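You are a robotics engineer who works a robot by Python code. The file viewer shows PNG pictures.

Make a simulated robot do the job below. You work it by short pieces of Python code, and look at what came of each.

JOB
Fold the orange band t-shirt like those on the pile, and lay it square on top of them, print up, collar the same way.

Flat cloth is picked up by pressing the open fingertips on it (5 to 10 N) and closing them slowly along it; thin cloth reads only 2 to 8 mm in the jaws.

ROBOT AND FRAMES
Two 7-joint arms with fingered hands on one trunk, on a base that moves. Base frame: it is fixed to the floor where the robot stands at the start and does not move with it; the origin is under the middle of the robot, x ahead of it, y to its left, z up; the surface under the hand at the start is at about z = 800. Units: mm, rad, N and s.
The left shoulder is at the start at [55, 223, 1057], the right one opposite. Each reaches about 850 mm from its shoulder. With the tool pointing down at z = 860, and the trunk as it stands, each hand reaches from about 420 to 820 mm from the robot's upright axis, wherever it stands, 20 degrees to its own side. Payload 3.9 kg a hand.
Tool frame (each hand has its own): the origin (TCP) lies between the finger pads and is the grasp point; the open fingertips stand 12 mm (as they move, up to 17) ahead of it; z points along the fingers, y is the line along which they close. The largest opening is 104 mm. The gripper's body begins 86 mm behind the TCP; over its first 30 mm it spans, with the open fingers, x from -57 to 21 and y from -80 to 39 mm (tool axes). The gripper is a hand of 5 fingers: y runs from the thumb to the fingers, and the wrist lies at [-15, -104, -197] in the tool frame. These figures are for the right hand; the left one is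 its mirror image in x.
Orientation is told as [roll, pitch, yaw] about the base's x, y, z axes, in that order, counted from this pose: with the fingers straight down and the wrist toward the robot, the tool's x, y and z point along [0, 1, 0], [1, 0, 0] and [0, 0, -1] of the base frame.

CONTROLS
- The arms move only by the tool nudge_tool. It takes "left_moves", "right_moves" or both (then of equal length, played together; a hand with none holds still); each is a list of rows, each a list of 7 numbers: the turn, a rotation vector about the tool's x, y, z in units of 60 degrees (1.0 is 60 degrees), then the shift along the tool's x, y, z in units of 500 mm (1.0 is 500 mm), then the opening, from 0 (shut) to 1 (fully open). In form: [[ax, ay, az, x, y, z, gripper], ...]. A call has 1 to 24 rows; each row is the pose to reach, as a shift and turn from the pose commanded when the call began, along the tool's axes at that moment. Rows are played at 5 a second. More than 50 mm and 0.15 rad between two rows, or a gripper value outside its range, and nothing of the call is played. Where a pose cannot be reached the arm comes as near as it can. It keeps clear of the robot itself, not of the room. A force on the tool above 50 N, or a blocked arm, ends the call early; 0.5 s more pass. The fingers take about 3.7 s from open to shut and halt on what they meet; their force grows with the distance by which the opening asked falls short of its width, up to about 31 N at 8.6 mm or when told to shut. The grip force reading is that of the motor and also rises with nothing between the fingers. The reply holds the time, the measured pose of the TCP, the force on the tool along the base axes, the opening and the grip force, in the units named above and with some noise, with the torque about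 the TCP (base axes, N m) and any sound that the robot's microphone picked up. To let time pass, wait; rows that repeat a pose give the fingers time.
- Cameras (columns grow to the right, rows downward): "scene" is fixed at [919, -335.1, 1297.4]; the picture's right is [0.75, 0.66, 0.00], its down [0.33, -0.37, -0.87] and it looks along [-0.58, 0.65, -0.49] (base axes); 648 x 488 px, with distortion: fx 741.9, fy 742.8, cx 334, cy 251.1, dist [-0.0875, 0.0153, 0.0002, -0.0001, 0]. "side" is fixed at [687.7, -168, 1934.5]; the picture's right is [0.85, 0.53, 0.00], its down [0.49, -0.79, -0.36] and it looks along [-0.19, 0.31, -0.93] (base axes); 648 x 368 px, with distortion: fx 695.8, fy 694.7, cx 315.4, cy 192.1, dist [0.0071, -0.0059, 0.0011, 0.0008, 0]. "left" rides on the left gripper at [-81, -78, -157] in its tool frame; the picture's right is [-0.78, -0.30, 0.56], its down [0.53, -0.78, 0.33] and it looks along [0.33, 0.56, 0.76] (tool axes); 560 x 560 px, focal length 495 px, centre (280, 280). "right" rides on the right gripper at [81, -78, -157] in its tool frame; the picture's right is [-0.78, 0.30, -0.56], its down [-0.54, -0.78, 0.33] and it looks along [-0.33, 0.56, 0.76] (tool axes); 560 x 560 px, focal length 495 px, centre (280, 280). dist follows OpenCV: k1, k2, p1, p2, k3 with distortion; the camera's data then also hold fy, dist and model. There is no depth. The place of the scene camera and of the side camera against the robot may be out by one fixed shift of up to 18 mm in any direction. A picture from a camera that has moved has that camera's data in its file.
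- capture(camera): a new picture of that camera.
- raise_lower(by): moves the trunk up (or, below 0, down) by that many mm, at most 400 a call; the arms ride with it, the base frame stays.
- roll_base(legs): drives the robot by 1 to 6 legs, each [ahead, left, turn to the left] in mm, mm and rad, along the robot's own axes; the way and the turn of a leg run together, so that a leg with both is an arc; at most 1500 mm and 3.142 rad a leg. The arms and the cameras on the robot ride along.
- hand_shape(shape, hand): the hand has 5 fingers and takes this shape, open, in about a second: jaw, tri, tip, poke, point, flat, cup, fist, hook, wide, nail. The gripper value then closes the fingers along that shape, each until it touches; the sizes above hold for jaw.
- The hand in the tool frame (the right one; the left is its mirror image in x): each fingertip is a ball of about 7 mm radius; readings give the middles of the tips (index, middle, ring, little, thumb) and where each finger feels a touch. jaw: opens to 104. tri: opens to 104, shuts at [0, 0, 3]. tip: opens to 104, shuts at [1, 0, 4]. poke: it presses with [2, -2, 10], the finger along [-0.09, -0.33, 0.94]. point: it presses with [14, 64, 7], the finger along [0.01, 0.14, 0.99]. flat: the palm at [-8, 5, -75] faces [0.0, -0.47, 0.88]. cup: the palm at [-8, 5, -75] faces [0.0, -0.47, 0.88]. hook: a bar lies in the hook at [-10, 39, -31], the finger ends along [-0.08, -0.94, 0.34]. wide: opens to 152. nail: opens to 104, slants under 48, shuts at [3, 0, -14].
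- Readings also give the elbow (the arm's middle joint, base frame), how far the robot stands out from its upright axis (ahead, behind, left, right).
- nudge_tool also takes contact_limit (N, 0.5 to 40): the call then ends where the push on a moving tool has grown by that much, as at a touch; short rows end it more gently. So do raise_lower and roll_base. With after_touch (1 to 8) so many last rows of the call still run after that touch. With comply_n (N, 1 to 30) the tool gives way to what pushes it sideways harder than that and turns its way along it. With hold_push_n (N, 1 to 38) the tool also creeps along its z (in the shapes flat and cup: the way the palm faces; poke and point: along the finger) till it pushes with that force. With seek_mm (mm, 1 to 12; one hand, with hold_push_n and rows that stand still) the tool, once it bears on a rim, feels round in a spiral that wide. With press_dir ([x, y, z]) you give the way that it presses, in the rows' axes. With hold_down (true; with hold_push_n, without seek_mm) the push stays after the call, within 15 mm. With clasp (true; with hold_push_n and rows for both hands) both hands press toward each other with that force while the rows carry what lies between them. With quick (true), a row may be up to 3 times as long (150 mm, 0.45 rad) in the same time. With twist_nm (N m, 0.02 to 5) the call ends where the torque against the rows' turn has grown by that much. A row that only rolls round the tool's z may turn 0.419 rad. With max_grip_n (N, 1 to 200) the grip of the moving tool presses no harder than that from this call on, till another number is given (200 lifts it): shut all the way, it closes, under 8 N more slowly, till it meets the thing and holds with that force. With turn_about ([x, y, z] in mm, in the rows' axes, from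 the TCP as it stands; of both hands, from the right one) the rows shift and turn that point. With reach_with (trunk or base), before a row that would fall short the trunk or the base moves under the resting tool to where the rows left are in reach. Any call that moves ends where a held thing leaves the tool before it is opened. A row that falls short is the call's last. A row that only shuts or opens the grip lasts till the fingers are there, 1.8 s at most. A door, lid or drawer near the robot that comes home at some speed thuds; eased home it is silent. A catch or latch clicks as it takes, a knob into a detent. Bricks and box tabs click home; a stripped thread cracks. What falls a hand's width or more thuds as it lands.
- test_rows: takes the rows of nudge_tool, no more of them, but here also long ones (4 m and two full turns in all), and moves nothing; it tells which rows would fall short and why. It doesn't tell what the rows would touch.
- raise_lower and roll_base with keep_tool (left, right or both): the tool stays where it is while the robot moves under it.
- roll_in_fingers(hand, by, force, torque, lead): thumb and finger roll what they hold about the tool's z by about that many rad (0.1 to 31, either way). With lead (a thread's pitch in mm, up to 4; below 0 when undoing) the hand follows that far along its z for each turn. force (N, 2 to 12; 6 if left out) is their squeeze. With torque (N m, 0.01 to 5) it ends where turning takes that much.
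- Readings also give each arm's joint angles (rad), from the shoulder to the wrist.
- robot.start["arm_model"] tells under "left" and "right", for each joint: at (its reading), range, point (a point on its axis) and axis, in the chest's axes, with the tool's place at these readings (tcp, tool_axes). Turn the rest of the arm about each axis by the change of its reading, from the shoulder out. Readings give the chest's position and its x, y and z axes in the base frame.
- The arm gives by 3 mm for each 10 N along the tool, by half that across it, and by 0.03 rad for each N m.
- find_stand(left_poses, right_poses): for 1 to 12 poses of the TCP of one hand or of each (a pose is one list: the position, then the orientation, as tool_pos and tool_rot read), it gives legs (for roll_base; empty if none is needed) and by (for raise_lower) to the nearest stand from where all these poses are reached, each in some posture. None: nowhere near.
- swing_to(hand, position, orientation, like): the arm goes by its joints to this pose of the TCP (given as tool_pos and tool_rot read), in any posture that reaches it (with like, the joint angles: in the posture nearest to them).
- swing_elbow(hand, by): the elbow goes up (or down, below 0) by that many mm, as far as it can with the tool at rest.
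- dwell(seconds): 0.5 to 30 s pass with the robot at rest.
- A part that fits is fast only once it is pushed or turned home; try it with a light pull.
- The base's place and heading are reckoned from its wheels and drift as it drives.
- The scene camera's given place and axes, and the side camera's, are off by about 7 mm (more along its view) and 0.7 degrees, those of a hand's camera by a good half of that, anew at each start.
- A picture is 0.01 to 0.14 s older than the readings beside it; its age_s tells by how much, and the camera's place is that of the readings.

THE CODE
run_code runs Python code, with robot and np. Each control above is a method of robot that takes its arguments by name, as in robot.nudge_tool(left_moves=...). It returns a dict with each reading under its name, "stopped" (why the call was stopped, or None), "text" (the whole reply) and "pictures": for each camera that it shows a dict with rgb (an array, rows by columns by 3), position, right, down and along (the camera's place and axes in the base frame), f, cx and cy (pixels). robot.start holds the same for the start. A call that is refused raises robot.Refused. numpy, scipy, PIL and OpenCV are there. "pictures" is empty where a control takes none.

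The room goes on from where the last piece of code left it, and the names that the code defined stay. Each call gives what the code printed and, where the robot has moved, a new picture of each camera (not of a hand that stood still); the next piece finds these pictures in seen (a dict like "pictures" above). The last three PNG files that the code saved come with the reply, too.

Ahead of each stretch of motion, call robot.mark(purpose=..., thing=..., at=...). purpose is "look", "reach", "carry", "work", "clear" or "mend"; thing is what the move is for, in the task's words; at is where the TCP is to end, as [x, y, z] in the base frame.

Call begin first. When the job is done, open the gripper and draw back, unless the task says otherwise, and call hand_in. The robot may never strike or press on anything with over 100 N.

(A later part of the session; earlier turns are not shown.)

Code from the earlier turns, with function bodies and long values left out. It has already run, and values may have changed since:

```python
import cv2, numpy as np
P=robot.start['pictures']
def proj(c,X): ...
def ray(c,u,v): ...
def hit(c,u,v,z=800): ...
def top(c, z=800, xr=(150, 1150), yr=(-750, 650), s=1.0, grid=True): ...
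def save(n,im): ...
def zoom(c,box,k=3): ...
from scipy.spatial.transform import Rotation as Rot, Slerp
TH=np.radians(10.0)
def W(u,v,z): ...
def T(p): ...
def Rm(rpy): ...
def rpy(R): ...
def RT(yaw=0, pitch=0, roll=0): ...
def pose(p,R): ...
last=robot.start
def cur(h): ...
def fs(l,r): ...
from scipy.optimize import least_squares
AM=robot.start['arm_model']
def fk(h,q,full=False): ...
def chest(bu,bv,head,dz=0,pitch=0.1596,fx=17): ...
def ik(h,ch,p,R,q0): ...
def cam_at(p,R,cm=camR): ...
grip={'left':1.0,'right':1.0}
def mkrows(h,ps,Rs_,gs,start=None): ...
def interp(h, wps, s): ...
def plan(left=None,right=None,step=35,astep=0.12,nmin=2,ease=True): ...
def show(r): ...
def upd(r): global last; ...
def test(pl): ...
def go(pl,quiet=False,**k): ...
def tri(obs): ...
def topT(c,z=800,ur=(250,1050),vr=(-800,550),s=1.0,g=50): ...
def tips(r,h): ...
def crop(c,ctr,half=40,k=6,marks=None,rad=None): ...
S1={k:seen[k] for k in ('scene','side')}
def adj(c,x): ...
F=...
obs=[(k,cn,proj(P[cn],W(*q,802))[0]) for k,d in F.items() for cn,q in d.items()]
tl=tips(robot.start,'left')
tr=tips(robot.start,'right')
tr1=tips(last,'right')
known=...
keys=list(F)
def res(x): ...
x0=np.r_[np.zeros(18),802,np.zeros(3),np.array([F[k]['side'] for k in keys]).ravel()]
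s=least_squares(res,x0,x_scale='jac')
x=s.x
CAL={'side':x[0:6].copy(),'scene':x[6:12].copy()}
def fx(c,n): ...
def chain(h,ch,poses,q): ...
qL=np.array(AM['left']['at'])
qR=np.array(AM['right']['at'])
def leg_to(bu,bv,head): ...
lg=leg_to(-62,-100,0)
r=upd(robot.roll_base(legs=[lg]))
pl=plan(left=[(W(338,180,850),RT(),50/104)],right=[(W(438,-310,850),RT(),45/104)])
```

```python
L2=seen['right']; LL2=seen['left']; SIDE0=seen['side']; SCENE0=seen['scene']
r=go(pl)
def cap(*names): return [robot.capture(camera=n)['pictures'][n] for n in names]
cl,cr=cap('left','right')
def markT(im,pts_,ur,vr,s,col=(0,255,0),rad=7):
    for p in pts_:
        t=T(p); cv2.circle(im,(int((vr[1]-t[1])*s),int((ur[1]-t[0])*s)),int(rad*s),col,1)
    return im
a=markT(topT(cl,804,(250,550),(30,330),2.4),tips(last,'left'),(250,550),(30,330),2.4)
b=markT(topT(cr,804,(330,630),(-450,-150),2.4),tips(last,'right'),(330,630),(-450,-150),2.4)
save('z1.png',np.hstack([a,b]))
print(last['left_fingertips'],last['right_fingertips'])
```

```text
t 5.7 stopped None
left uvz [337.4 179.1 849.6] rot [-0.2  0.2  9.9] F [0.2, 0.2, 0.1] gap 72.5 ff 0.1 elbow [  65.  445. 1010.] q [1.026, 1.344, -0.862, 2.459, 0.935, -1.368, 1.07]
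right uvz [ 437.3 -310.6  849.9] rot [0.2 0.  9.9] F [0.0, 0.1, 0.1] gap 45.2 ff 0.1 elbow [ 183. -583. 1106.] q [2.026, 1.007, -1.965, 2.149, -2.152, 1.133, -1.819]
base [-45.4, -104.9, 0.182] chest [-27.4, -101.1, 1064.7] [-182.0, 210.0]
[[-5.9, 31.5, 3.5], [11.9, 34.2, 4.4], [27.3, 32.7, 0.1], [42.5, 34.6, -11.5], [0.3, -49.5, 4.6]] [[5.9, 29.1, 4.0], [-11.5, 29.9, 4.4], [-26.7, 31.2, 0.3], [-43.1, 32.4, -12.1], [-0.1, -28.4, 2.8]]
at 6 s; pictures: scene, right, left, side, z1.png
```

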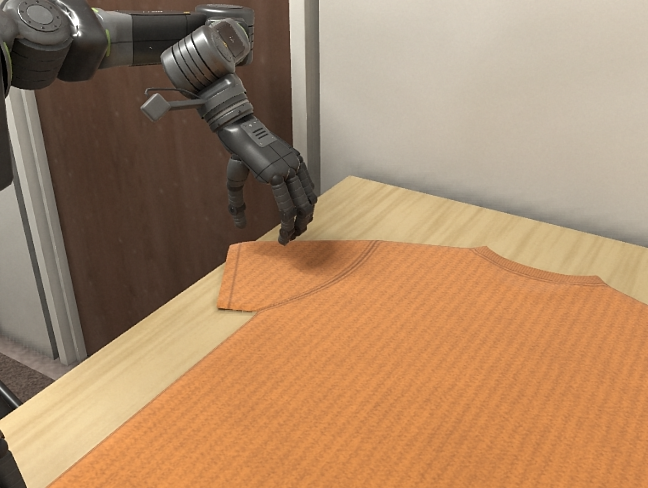

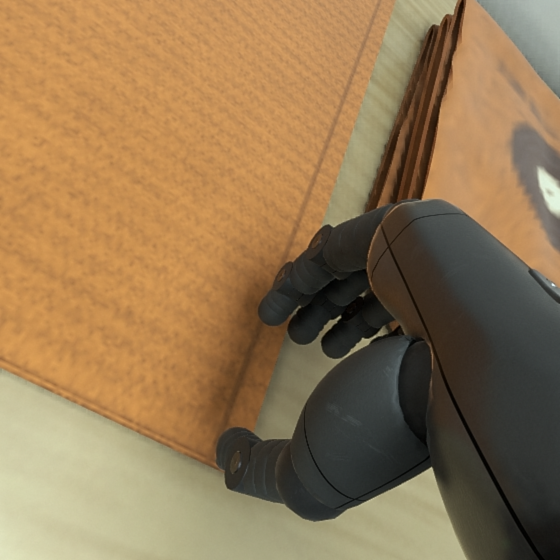

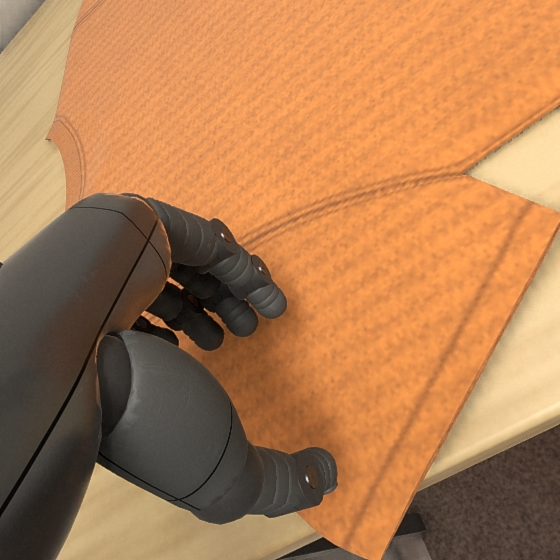

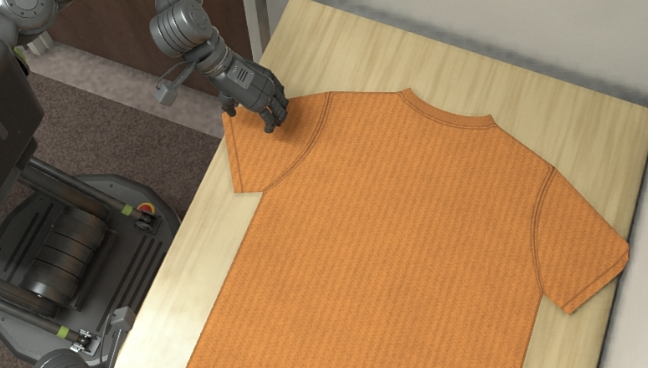

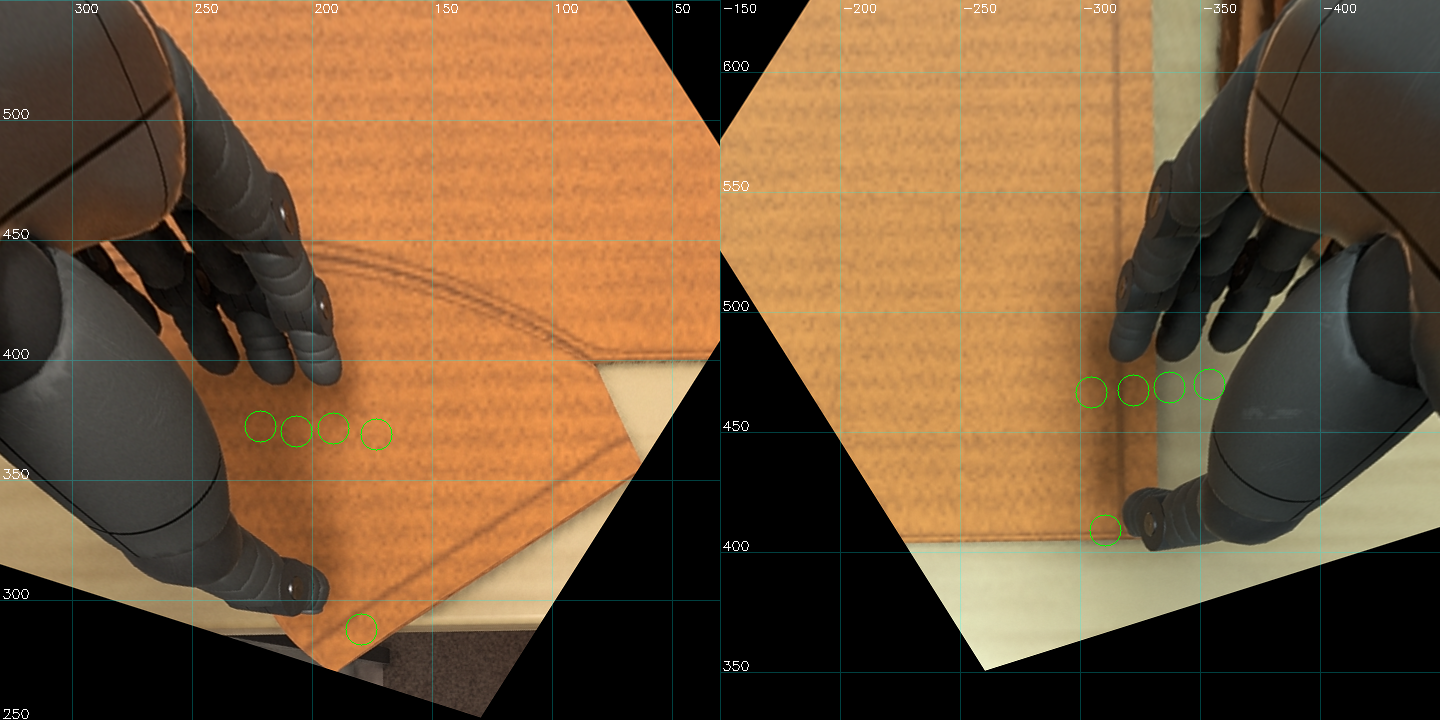

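```python
r=upd(robot.capture(camera='left'));print(r.get('left_finger_gap'),r.get('left_fingertips'))
robot.mark(purpose='reach',thing='orange band t-shirt, near sleeve and near hem corner',at=[float(a) for a in W(338,180,814)])
pl=plan(left=[(W(339,180,824),RT(),50/104)],right=[(W(440,-309,824),RT(),45/104)],step=12)
r=go(pl)
def still(h,n,g=None):
    p,R=cur(h); return (np.array([p]*n),np.array([R]*n),np.array([grip[h] if g is None else g]*n))
r=go({h:still(h,8) for h in ('left','right')},hold_push_n=7)
print(r['text'])
```

```text
None None
t 7.3 stopped None
left uvz [338.9 180.5 824.8] rot [ 0.1 -0.3  9.9] F [-0.1, 0.1, -0.2] gap 50.5 ff 0.0 elbow [  62.  445. 1005.] q [0.956, 1.344, -0.904, 2.449, 0.831, -1.309, 1.091]
right uvz [ 440.7 -308.4  824.3] rot [ 0.1 -0.1 10. ] F [0.4, 0.4, -0.1] gap 45.8 ff 0.1 elbow [ 192. -578. 1099.] q [1.979, 0.983, -2.005, 2.128, -2.231, 1.094, -1.768]
base [-45.4, -104.9, 0.182] chest [-27.8, -101.2, 1065.4] [-182.0, 210.0]
t 9.3 stopped None
left uvz [339.2 180.5 813.3] rot [ 0.1 -0.3 10. ] F [0.1, -0.5, 5.9] gap 50.2 ff 0.1 elbow [  62.  444. 1001.] q [0.927, 1.337, -0.92, 2.438, 0.787, -1.288, 1.101]
right uvz [ 440.8 -308.2  813.3] rot [-0.1 -0.3 10. ] F [0.1, 1.2, 7.9] gap 44.1 ff 0.0 elbow [ 194. -577. 1094.] q [1.95, 0.976, -2.011, 2.122, -2.269, 1.084, -1.751]
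base [-45.4, -104.9, 0.182] chest [-28.6, -101.2, 1065.4] [-182.0, 210.0]
time: 9.3
left_tool_pos: [302.7, 236.7, 813.3]
left_tool_rot: [0.002, -0.005, 0.175]
left_ft_force: [0.1, -0.5, 5.9]
left_mean force: [0.0, -0.04, 3.77]
left_torque: [0.03, 0.04, 0.0]
left_finger_gap: 50.2
left_finger_force: 0.1
left_shape: jaw
left_fingertips: [[-5.2, 32.6, 4.3], [12.1, 31.8, 3.7], [27.3, 32.7, 0.1], [42.5, 34.6, -11.5], [-0.1, -33.4, 2.5]]
left_joint angles: [0.927, 1.337, -0.92, 2.438, 0.787, -1.288, 1.101]
left_elbow: [-16.0, 448.0, 1001.0]
right_tool_pos: [487.6, -227.0, 813.3]
right_tool_rot: [-0.002, -0.005, 0.174]
right_ft_force: [0.1, 1.2, 7.9]
right_mean force: [0.24, 0.49, 3.6]
right_torque: [-0.1, -0.05, -0.02]
right_finger_gap: 44.1
right_finger_force: 0.0
right_shape: jaw
right_fingertips: [[5.9, 29.1, 4.0], [-11.1, 28.3, 3.8], [-26.7, 31.2, 0.3], [-43.1, 32.4, -12.1], [0.0, -30.0, 3.9]]
right_joint angles: [1.95, 0.976, -2.011, 2.122, -2.269, 1.084, -1.751]
right_elbow: [291.0, -535.0, 1094.0]
left joints allow a turn about the tool's z of: [4.014, -1.745]
right joints allow a turn about the tool's z of: [5.236, -0.698]
trunk travel left (down, up): [-182.0, 210.0]
robot x, y, heading: [-45.4, -104.9, 0.182]
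stands out: [560.0, 420.0, 610.0, 560.0]
chest position: [-28.6, -101.2, 1065.4]
chest axes: [[0.9712, 0.1798, -0.1563], [-0.1821, 0.9833, -0.0002], [0.1537, 0.0287, 0.9877]]
at 9 s; pictures: scene, right, left, side
```

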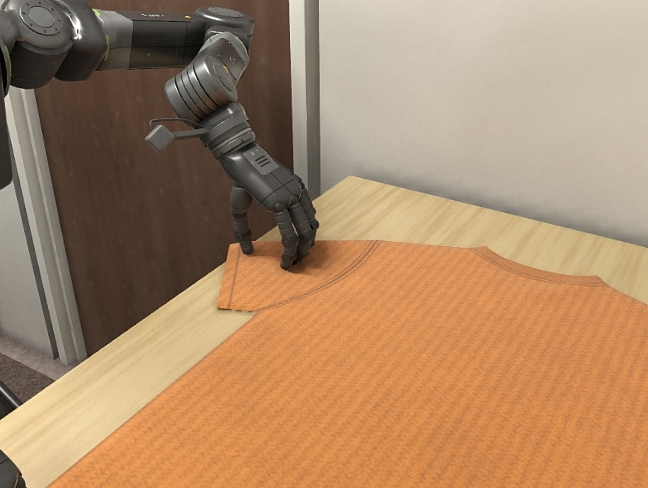

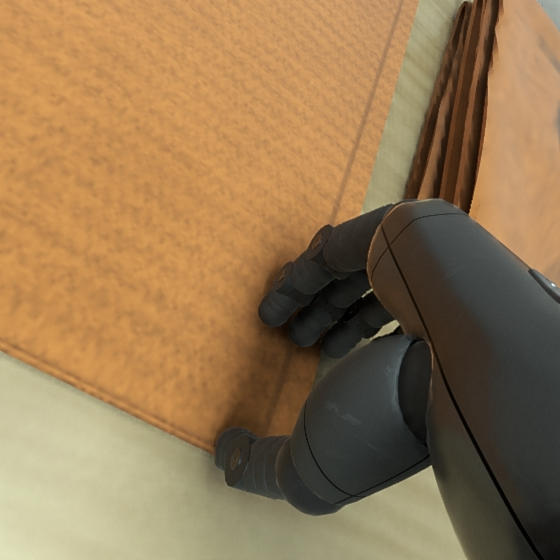

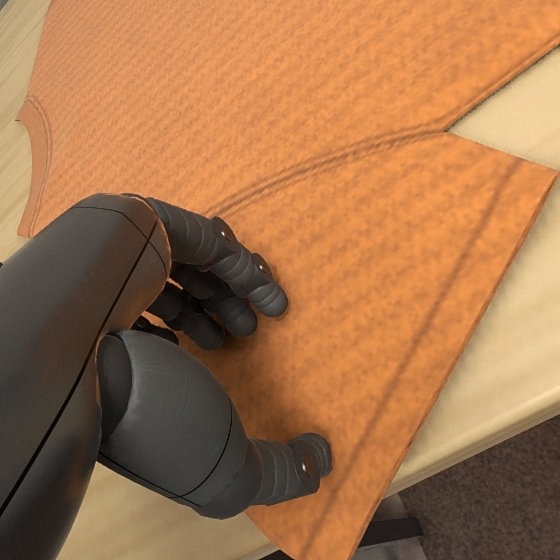

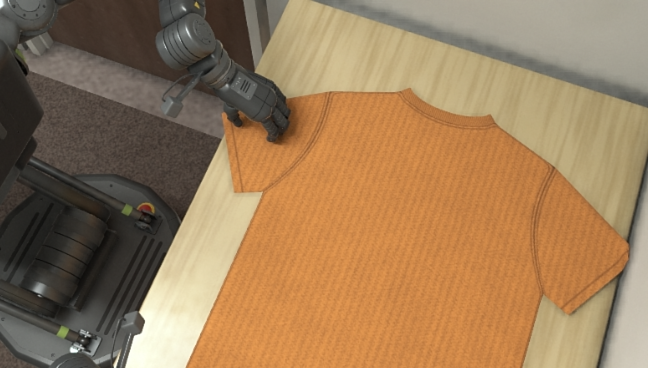

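```python
def pinch_plan(spec,n=12,tail=4):
    out={}
    for h,(d,g0) in spec.items():   # d: signed shift along the tool's y
        p,R=cur(h); t=np.r_[np.arange(1,n+1)/n,np.ones(tail)]
        g=g0*(1-t)
        sh=np.minimum(t*g0/(g0-6),1)*d
        out[h]=(p+sh[:,None]*R[:,1],np.array([R]*len(t)),g/104)
    return out
robot.mark(purpose='work',thing='orange band t-shirt, pinch the near side',at=[float(a) for a in W(361,180,813)])
r=go(pinch_plan({'left':(21,50),'right':(18,45)}),hold_push_n=7)
print(r['text'])
```

```text
t 12.5 stopped stopped in row 14 (left hand): the held thing left the tool; the commanded pose is now the measured one
left uvz [361.4 180.4 813.3] rot [ 0.  -0.9  9.9] F [1.1, 0.3, 5.4] gap 0.0 ff 0.1 elbow [ 74. 439. 991.] q [0.944, 1.286, -0.913, 2.372, 0.789, -1.29, 1.059]
right uvz [ 457.8 -307.9  812.3] rot [ 0.  -0.4 10.1] F [0.3, -0.2, 2.5] gap 7.8 ff 30.7 elbow [ 201. -572. 1093.] q [1.939, 0.949, -2.0, 2.059, -2.25, 1.058, -1.778]
base [-45.4, -104.9, 0.182] chest [-28.1, -101.3, 1065.3] [-182.0, 210.0]
time: 12.5
left_tool_pos: [324.6, 240.4, 813.3]
left_tool_rot: [0.0, -0.016, 0.173]
left_ft_force: [1.1, 0.3, 5.4]
left_mean force: [-0.82, -0.56, 8.09]
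left_torque: [0.01, -0.02, -0.01]
left_finger_gap: 0.0
left_finger_force: 0.1
left_shape: jaw
left_fingertips: [[-6.1, 7.0, 3.5], [11.0, 6.2, 3.9], [27.0, 1.1, 0.0], [42.9, 2.4, -11.6], [0.6, -4.2, 3.0]]
left_joint angles: [0.944, 1.286, -0.913, 2.372, 0.789, -1.29, 1.059]
left_elbow: [-3.0, 445.0, 991.0]
right_tool_pos: [504.3, -223.7, 812.3]
right_tool_rot: [0.0, -0.007, 0.176]
right_ft_force: [0.3, -0.2, 2.5]
right_mean force: [-1.13, 0.03, 7.76]
right_torque: [0.02, 0.0, 0.01]
right_finger_gap: 7.8
right_finger_force: 30.7
right_shape: jaw
right_fingertips: [[2.1, 11.4, 3.0], [-10.3, 9.8, 1.4], [-27.2, 8.5, 0.7], [-43.1, 10.1, -12.0], [-0.3, -4.6, 0.8]]
right_joint angles: [1.939, 0.949, -2.0, 2.059, -2.25, 1.058, -1.778]
right_elbow: [297.0, -528.0, 1093.0]
left joints allow a turn about the tool's z of: [4.014, -1.745]
right joints allow a turn about the tool's z of: [5.411, -0.698]
trunk travel left (down, up): [-182.0, 210.0]
robot x, y, heading: [-45.4, -104.9, 0.182]
stands out: [570.0, 420.0, 600.0, 550.0]
chest position: [-28.1, -101.3, 1065.3]
chest axes: [[0.9711, 0.1797, -0.1569], [-0.182, 0.9833, 0.0], [0.1543, 0.0286, 0.9876]]
stopped in row 14 (left hand): the held thing left the tool; the commanded pose is now the measured one
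at 13 s; pictures: scene, right, left, side
```

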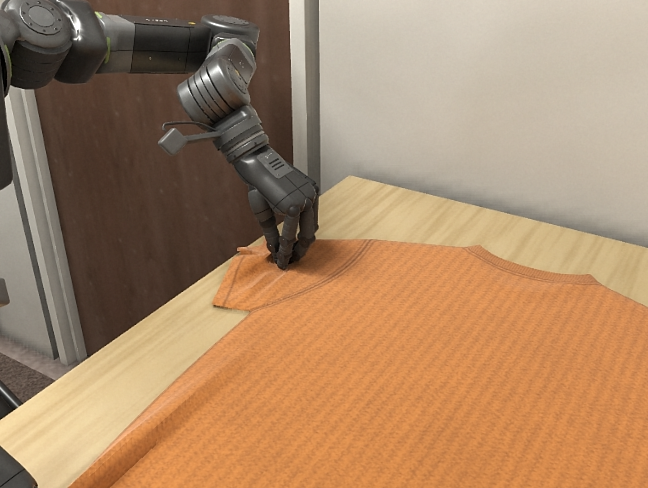

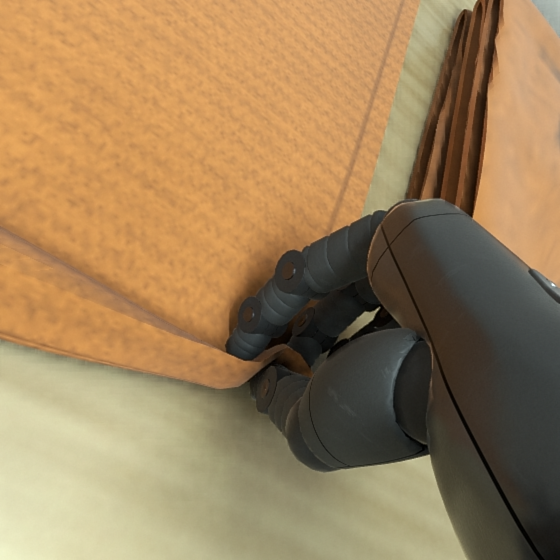

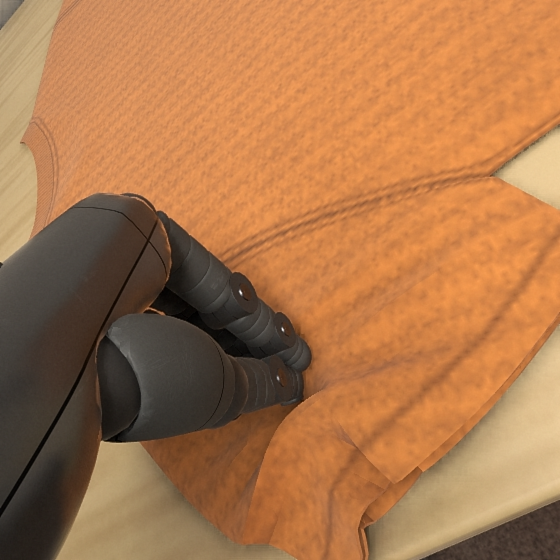

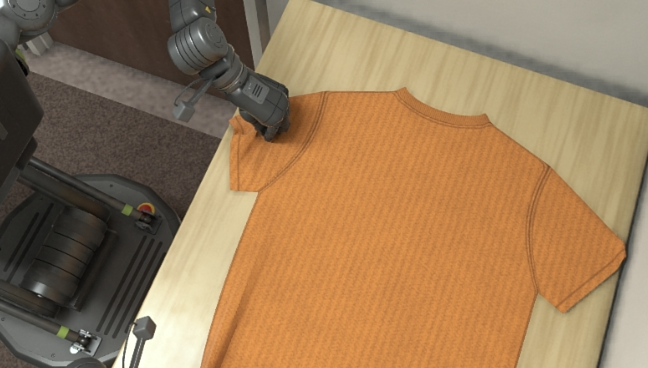

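```python
cs,cd,cl=cap('scene','side','left')
save('z1.png',np.hstack([zoom(cs,(190,190,350,330),5),zoom(cd,(200,70,340,210),5)]))
save('z2.png',zoom(cl,(100,200,560,560),2.5))
save('z3.png',markT(topT(fx(cd,'side'),803,(230,1080),(-350,550),1.2),tips(last,'left'),(230,1080),(-350,550),1.2))
```

```text
at 14 s; pictures: z1.png, z2.png, z3.png
```

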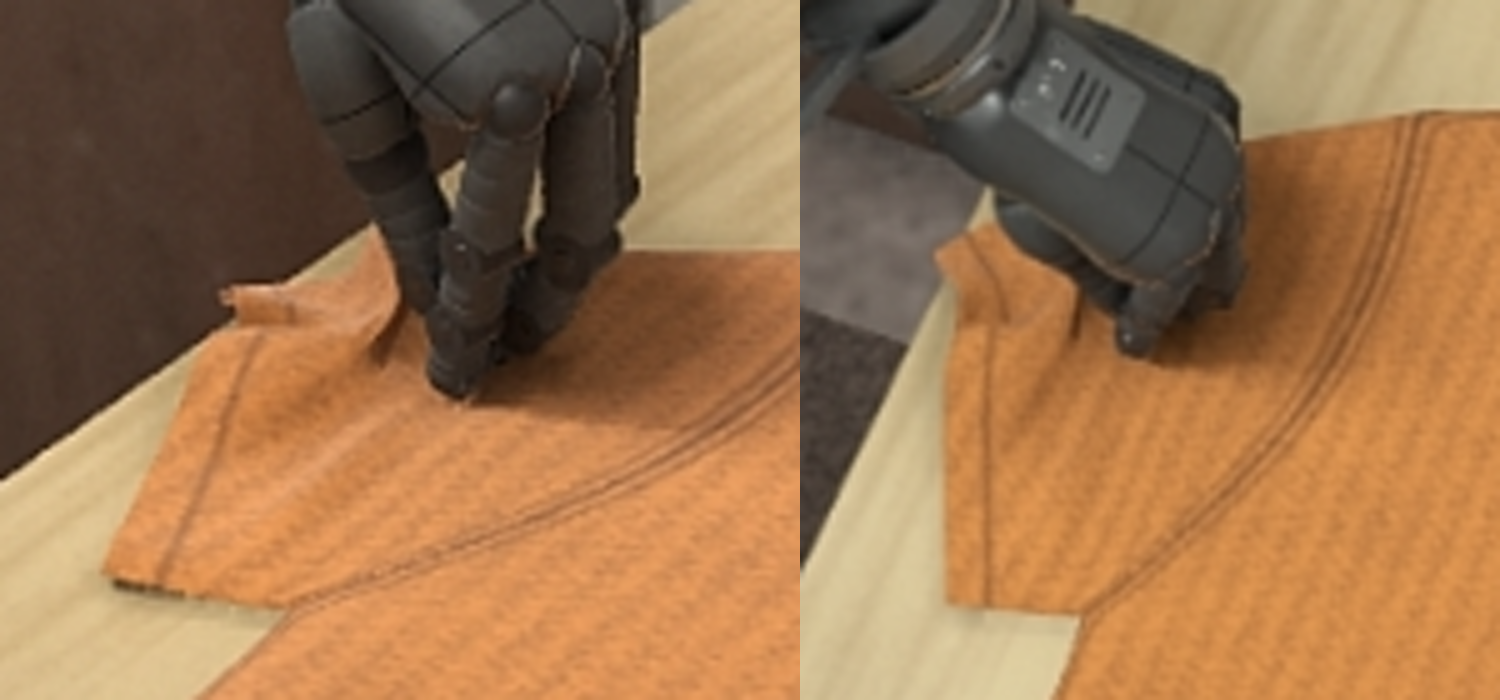

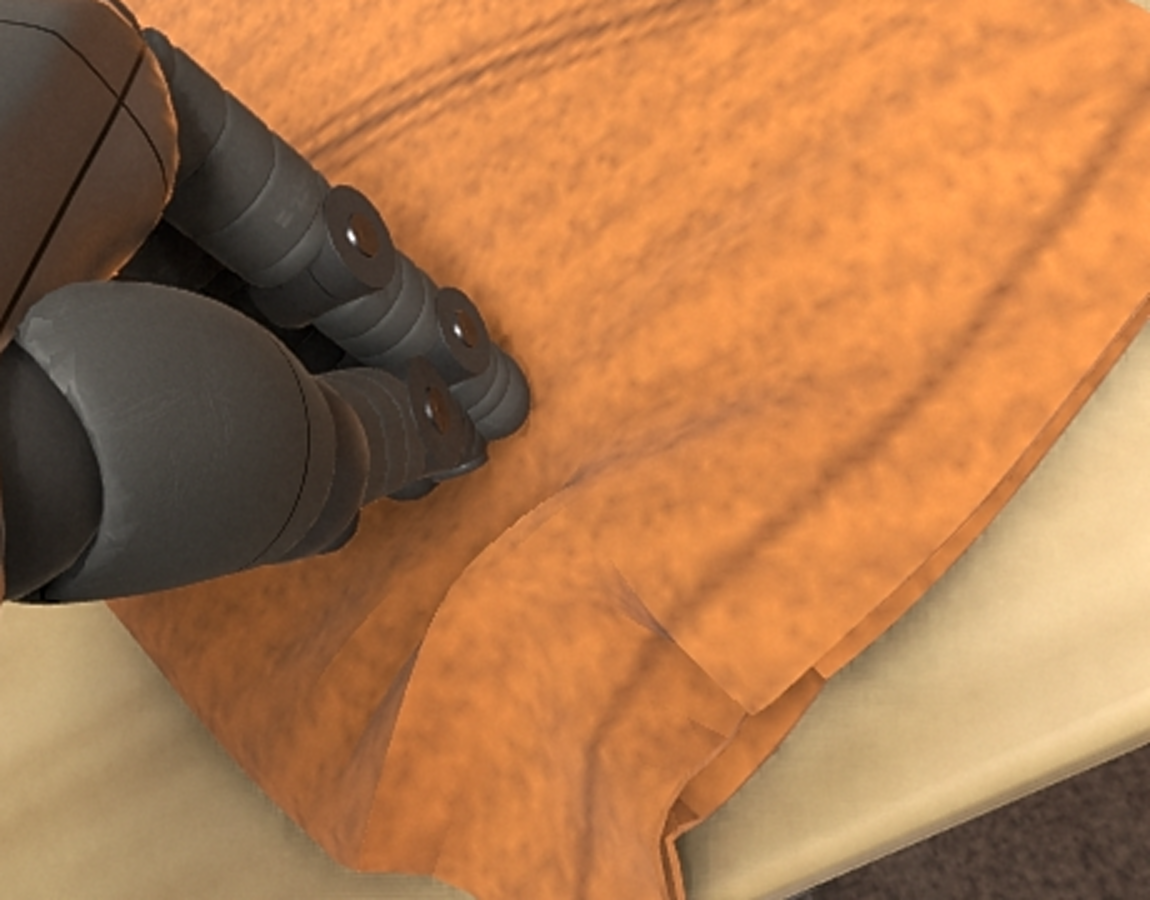

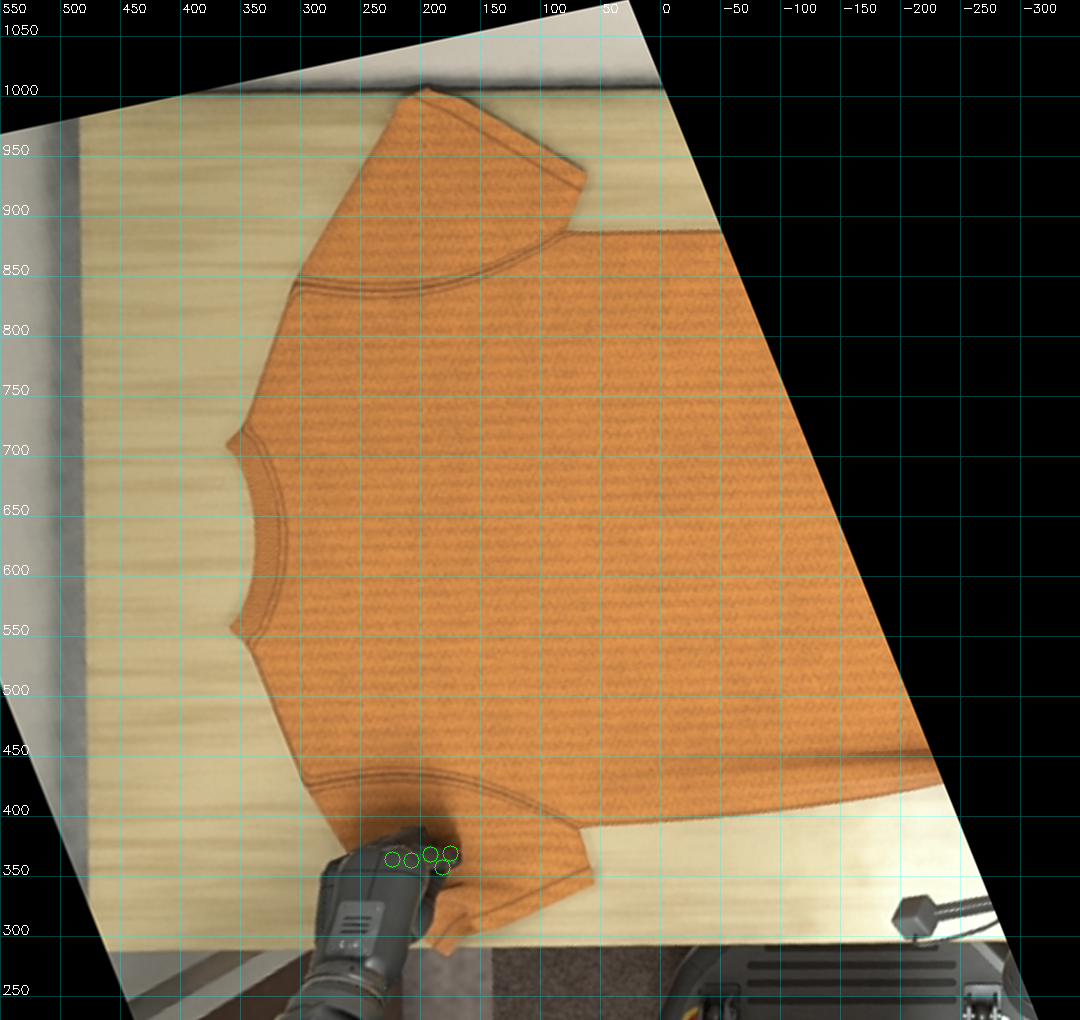

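```python
robot.mark(purpose='mend',thing='orange band t-shirt, near sleeve',at=[float(a) for a in W(338,183,813)])
grip['left']=0.0
ps=[(361,181,822),(360,181,833),(357,181,841),(353,182,845),(349,182,846),(346,182,846),(343,183,845),(341,183,843),(339,183,840),(338,183,837),(338,183,833),(338,183,829),(338,183,825)]
gs=[0,8,20,32,44,54,54,54,54,54,54,54,54]
pl={'left':(np.array([W(*p) for p in ps]),np.array([RT(0,1)]*len(ps)),np.array(gs)/104)}
r=go(pl);print(r['left_fingertips'])
r=go({'left':still('left',8)},hold_push_n=8);print(r['left_fingertips'],r['left_torque'])
print([k for k in r if 'touch' in k])
```

```text
t 16.6 stopped None
left uvz [336.7 183.1 822.7] rot [0.1 1.5 9.9] F [0.0, 0.1, 0.1] gap 51.9 ff 0.1 elbow [  62.  445. 1004.] q [0.949, 1.34, -0.887, 2.433, 0.869, -1.321, 1.066]
right uvz [ 458.5 -307.7  813.5] rot [-0.1 -0.5 10. ] F [-0.7, 0.3, 4.7] gap 4.1 ff 31.1 elbow [ 201. -572. 1094.] q [1.941, 0.948, -1.998, 2.058, -2.25, 1.059, -1.78]
base [-45.4, -104.9, 0.182] chest [-28.2, -101.0, 1065.4] [-182.0, 210.0]
[[-6.5, 33.7, 3.8], [11.1, 34.1, 3.5], [26.4, 34.0, -0.3], [43.2, 36.5, -11.9], [0.2, -35.0, 2.9]]
t 18.7 stopped None
left uvz [337.8 182.5 813.5] rot [0.1 0.7 9.9] F [-0.6, -0.3, 7.4] gap 53.9 ff 0.1 elbow [  61.  444. 1002.] q [0.92, 1.34, -0.901, 2.429, 0.817, -1.293, 1.082]
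right uvz [ 458.4 -307.8  813.6] rot [-0.1 -0.5 10. ] F [0.1, 0.9, 4.6] gap 4.1 ff 30.6 elbow [ 201. -571. 1093.] q [1.939, 0.948, -1.998, 2.058, -2.25, 1.059, -1.778]
base [-45.4, -104.9, 0.182] chest [-28.6, -101.4, 1065.4] [-182.0, 210.0]
[[-6.5, 33.7, 3.8], [11.1, 34.1, 3.5], [26.4, 34.0, -0.3], [43.2, 36.5, -11.9], [0.2, -35.0, 2.9]] [0.06, -0.21, -0.01]
[]
at 19 s; pictures: scene, left, side
```

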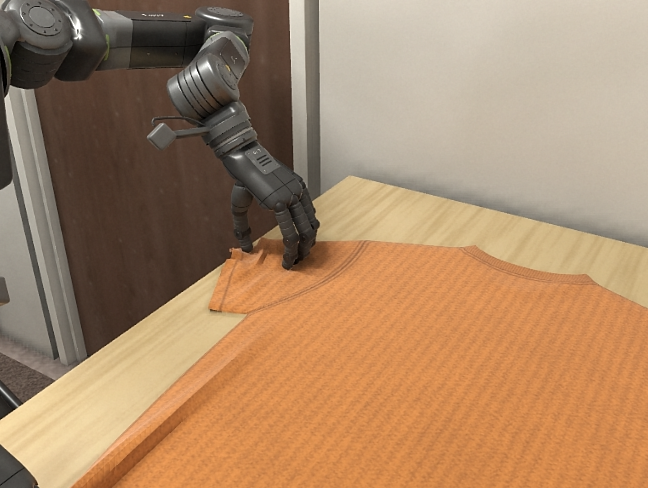

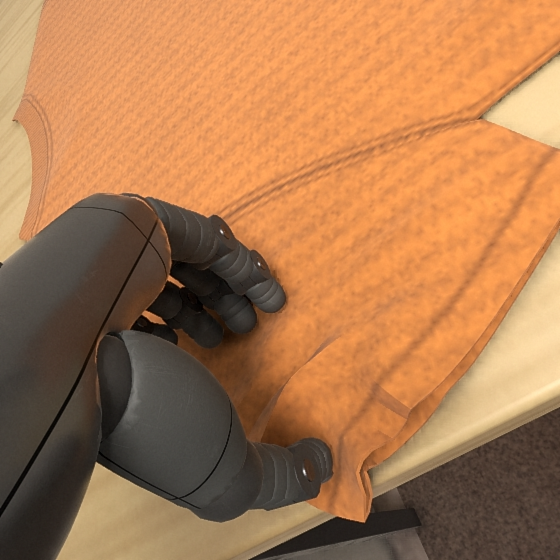

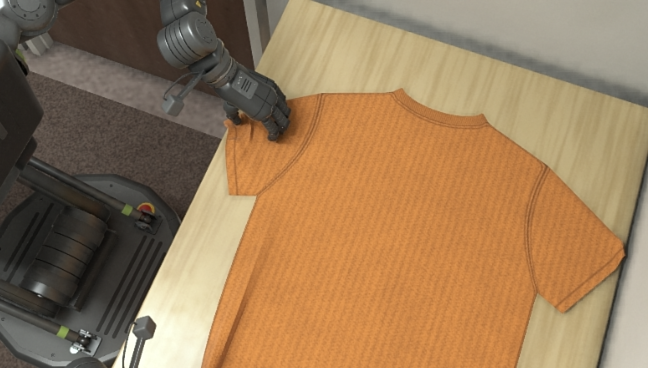

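```python
pl=pinch_plan({'left':(25,54)},n=16,tail=4)
p,R,g=pl['left']; pl['left']=(np.vstack([cur('left')[0],p]),np.array([RT(0,-0.6)]*(len(p)+1)),np.r_[54/104,g])
robot.mark(purpose='mend',thing='orange band t-shirt, pinch the near sleeve',at=[float(a) for a in W(362,183,813)])
r=go(pl,hold_push_n=8,max_grip_n=12);print(r['left_fingertips'],r['left_torque']);print([ (k,r[k]) for k in r if 'touch' in k or 'feel' in k])
```

```text
t 23.4 stopped None
left uvz [362.2 182.3 811.9] rot [-0.3 -0.5  9.9] F [-0.7, -1.2, 6.9] gap 9.6 ff 11.7 elbow [ 73. 439. 990.] q [0.929, 1.286, -0.897, 2.36, 0.801, -1.281, 1.045]
right uvz [ 458.4 -307.9  813.6] rot [ 0.  -0.6 10. ] F [-0.1, 1.1, 4.7] gap 4.1 ff 31.3 elbow [ 201. -571. 1093.] q [1.939, 0.948, -1.998, 2.058, -2.25, 1.059, -1.778]
base [-45.4, -104.9, 0.182] chest [-28.6, -101.5, 1065.4] [-182.0, 210.0]
[[-4.9, 9.8, 3.1], [11.2, 8.8, 3.0], [26.4, 6.7, 0.2], [43.0, 9.0, -12.2], [-1.5, -6.0, 1.2]] [0.0, -0.04, 0.01]
[]
at 23 s; pictures: scene, left, side
```

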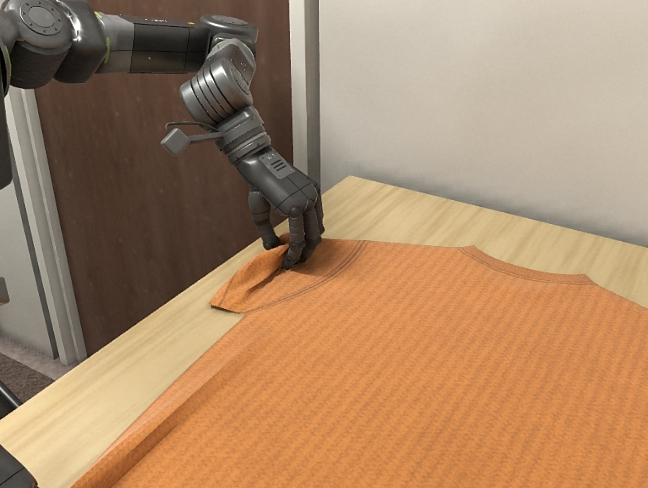

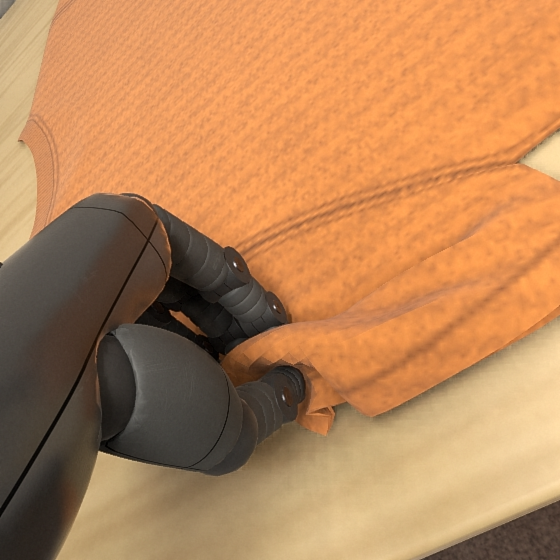

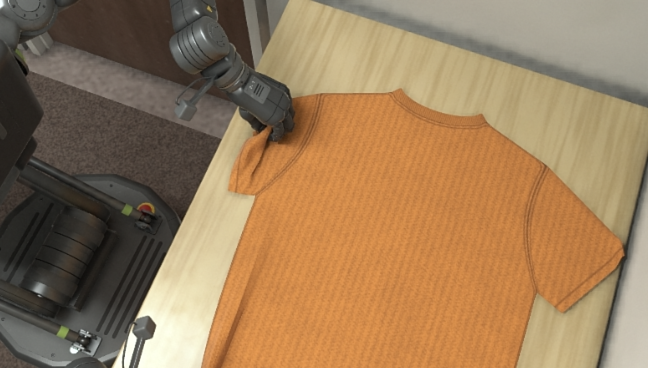

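```python
cs,cd,cl,cr=cap('scene','side','left','right')
save('z1.png',markT(topT(fx(cd,'side'),803,(230,1080),(-350,550),1.2),tips(last,'left'),(230,1080),(-350,550),1.2))
save('z2.png',np.hstack([topT(cl,803,(280,1030),(-50,450),1.3),topT(cr,803,(280,1030),(-450,-50),1.3)]))
```

```text
at 23 s; pictures: z1.png, z2.png
```

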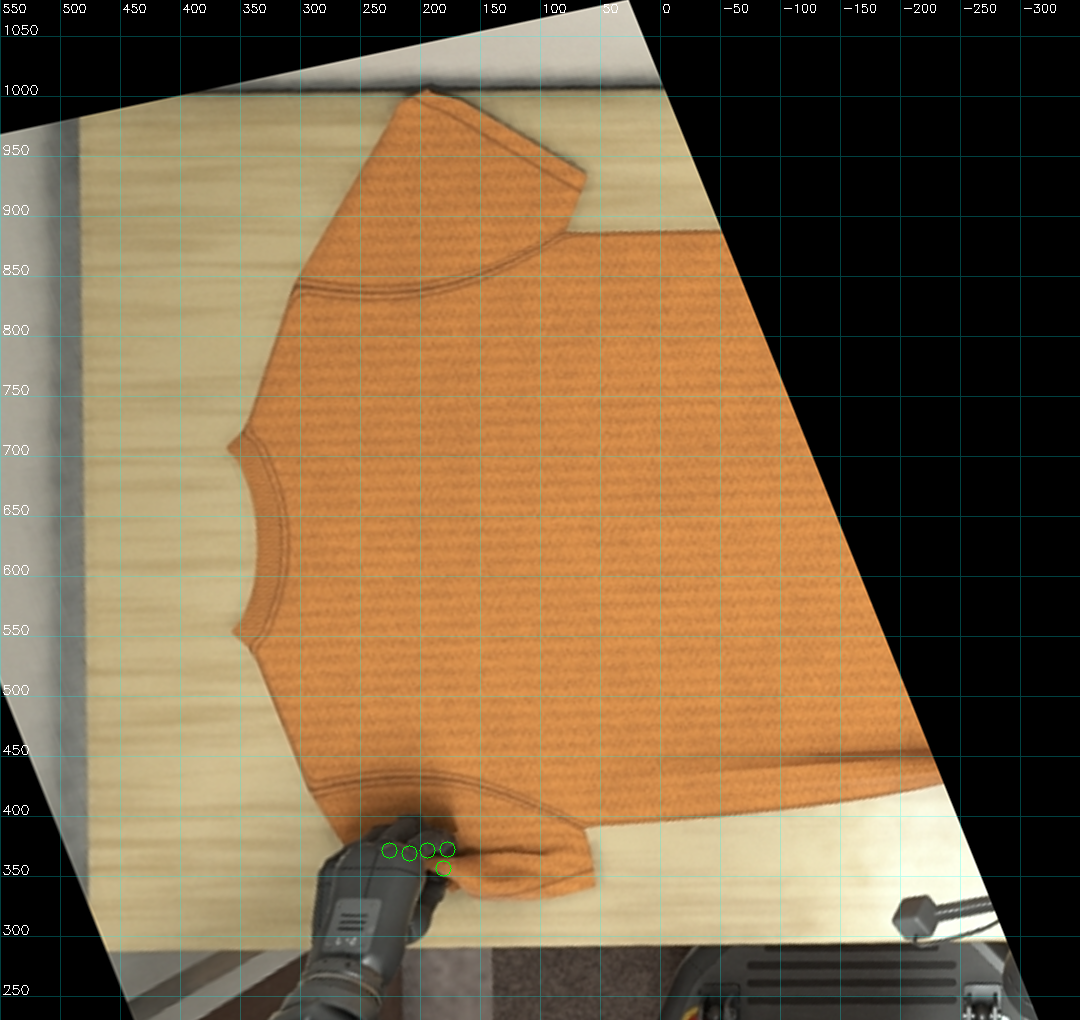

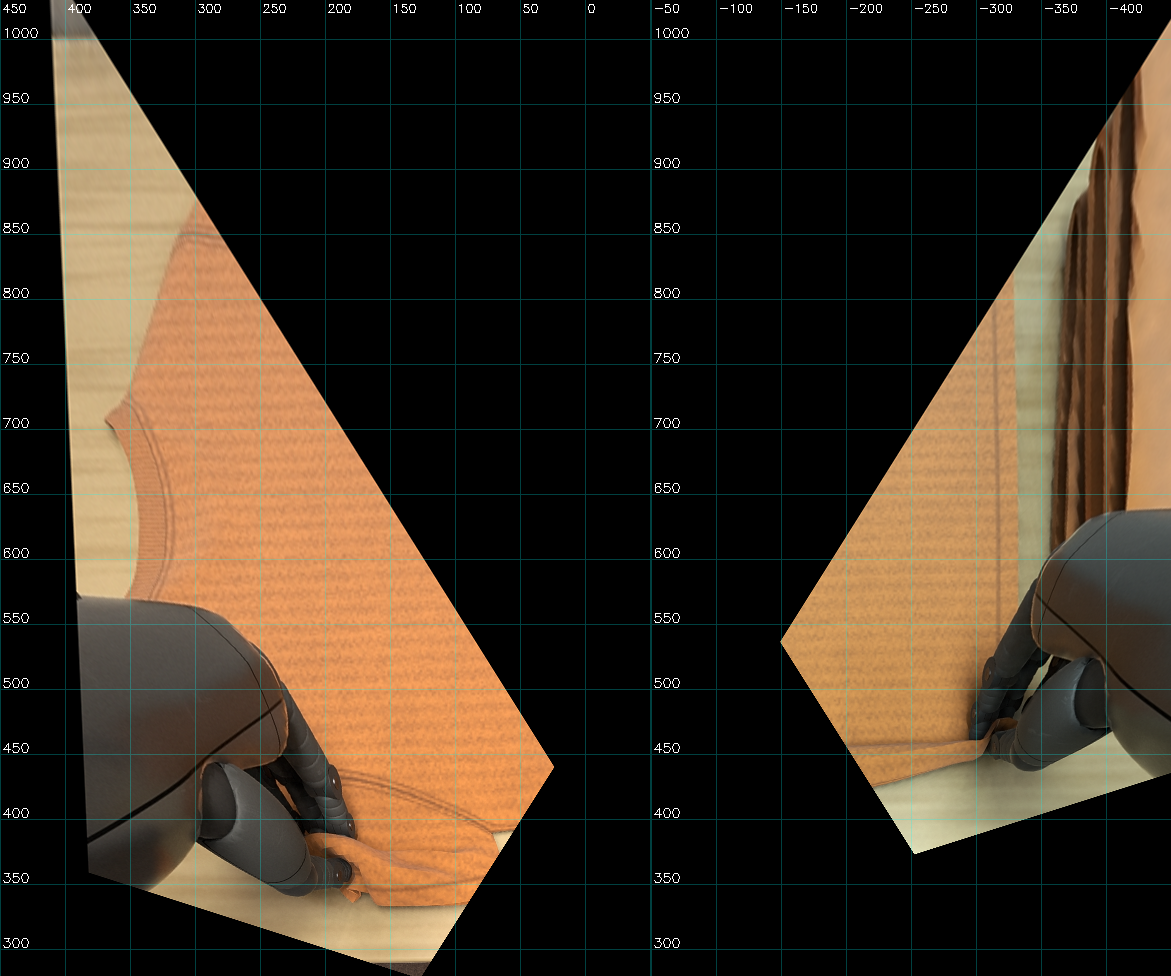

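```python
def arc(u0,u1,z0,z1,H,v,p0,p1,th,e=1.6,yaw=0,g=0):
    th=np.radians(np.asarray(th,float)); c,s_=np.cos(th),np.sin(th)
    rr=(np.abs(c)**e+np.abs(s_)**e)**(-1/e)
    t=(1-rr*c)/2
    ps=np.array([W(u0+(u1-u0)*a,v if np.isscalar(v) else v[0]+(v[1]-v[0])*a,z0+(z1-z0)*a+H*b) for a,b in zip(t,rr*s_)])
    w=np.clip((th/np.pi-0.15)/0.85,0,1)
    return ps,np.array([RT(yaw,p0+(p1-p0)*a) for a in w]),np.full(len(th),float(g))
argL=(362,630,813,838,112,183,0,18); argR=(458,552,813,838,36,-308,0,42)
th1=np.r_[4,10,np.linspace(18,100,11)]; th2=np.r_[np.linspace(108,172,9),177,180]
plA={'left':arc(*argL,th1),'right':arc(*argR,th1)}
plB={'left':arc(*argL,th2),'right':arc(*argR,th2)}
test({h:tuple(np.concatenate([plA[h][i],plB[h][i]]) for i in range(3)) for h in plA})
robot.mark(purpose='work',thing='orange band t-shirt, fold the near side in',at=[float(a) for a in plB['left'][0][-1]])
r=go(plA)
```

```text
24 rows: every row is in reach
left fingertips at the last pose, as now bent (base frame): [[598.0, 287.0, 825.0], [594.0, 303.0, 825.0], [590.0, 318.0, 829.0], [593.0, 335.0, 840.0], [583.0, 288.0, 832.0]]
right fingertips at the last pose, as now bent (base frame): [[599.0, -200.0, 828.0], [606.0, -217.0, 823.0], [605.0, -234.0, 830.0], [618.0, -248.0, 839.0], [597.0, -214.0, 835.0]]
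t 27.2 stopped None
left uvz [520.3 183.2 929.5] rot [ 0.2  9.1 10.1] F [0.1, -0.1, 0.4] gap 7.5 ff 12.2 elbow [ 226.  351. 1001.] q [1.436, 0.785, -0.864, 1.604, 1.051, -1.67, 0.592]
right uvz [ 513.6 -308.3  859. ] rot [-0.1 20.3  9.9] F [0.0, 0.8, 0.0] gap 4.1 ff 31.4 elbow [ 251. -515. 1118.] q [1.983, 0.712, -1.894, 1.508, -1.581, 1.225, -2.33]
base [-45.4, -104.9, 0.182] chest [-27.0, -101.0, 1065.3] [-182.0, 210.0]
at 27 s; pictures: scene, right, left, side
```

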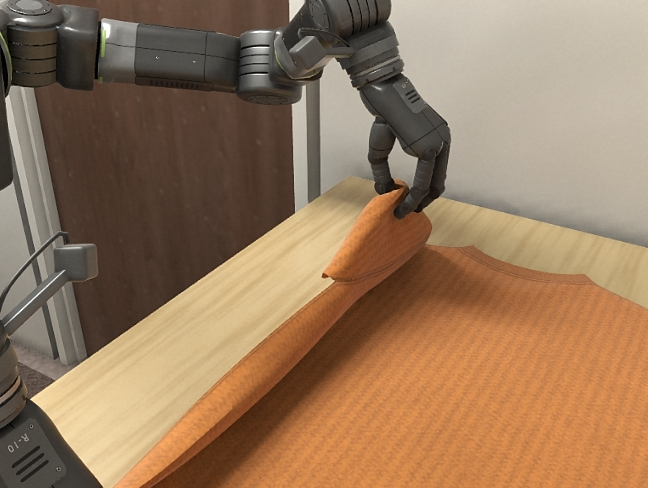

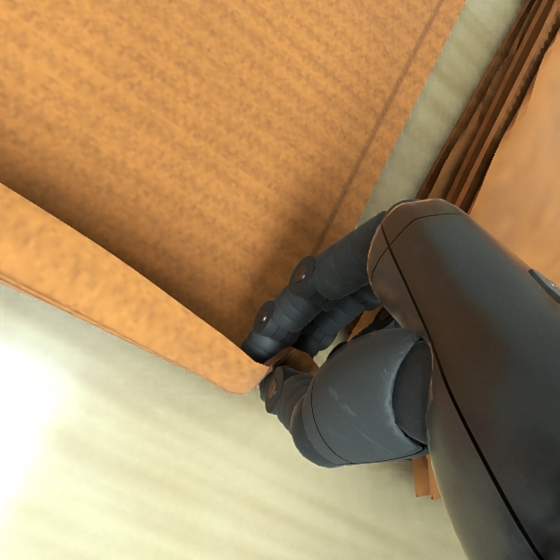

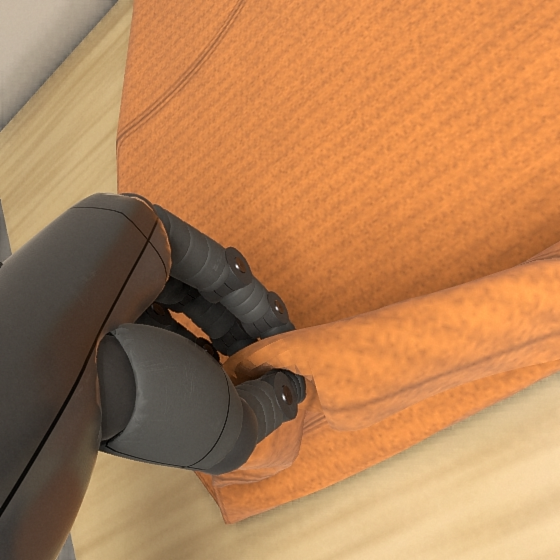

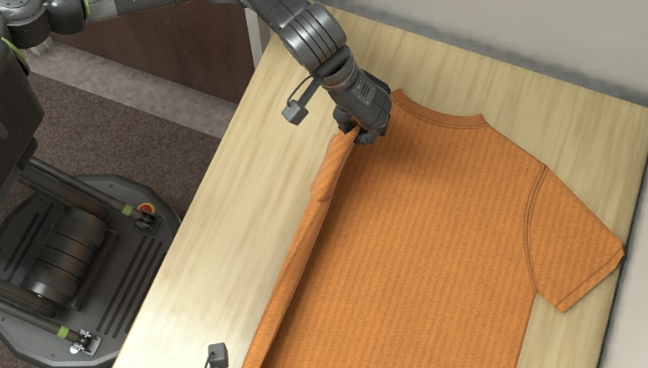

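```python
r=go(plB)
cs,cd,cl,cr=cap('scene','side','left','right')
def sideT(c=None,z=806,s=1.3):
    c=c or cap('side')[0]
    return topT(fx(c,'side'),z,(380,1030),(-380,480),s)
save('z1.png',sideT(cd))
```

```text
t 30.6 stopped None
left uvz [629.2 183.4 838.1] rot [ 0.  17.7 10.1] F [0.1, -0.1, 0.8] gap 7.5 ff 11.9 elbow [ 293.  248. 1007.] q [1.524, 0.415, -0.969, 0.763, 0.983, -1.443, 0.225]
right uvz [ 551.4 -307.9  837.9] rot [-0.2 42.  10. ] F [-0.1, 1.1, 0.1] gap 3.8 ff 14.4 elbow [ 313. -402. 1078.] q [1.808, 0.328, -1.843, 0.672, -1.306, 1.559, -2.813]
base [-45.4, -104.9, 0.182] chest [-26.5, -100.8, 1065.2] [-182.0, 210.0]
at 31 s; pictures: scene, right, left, side, z1.png
```

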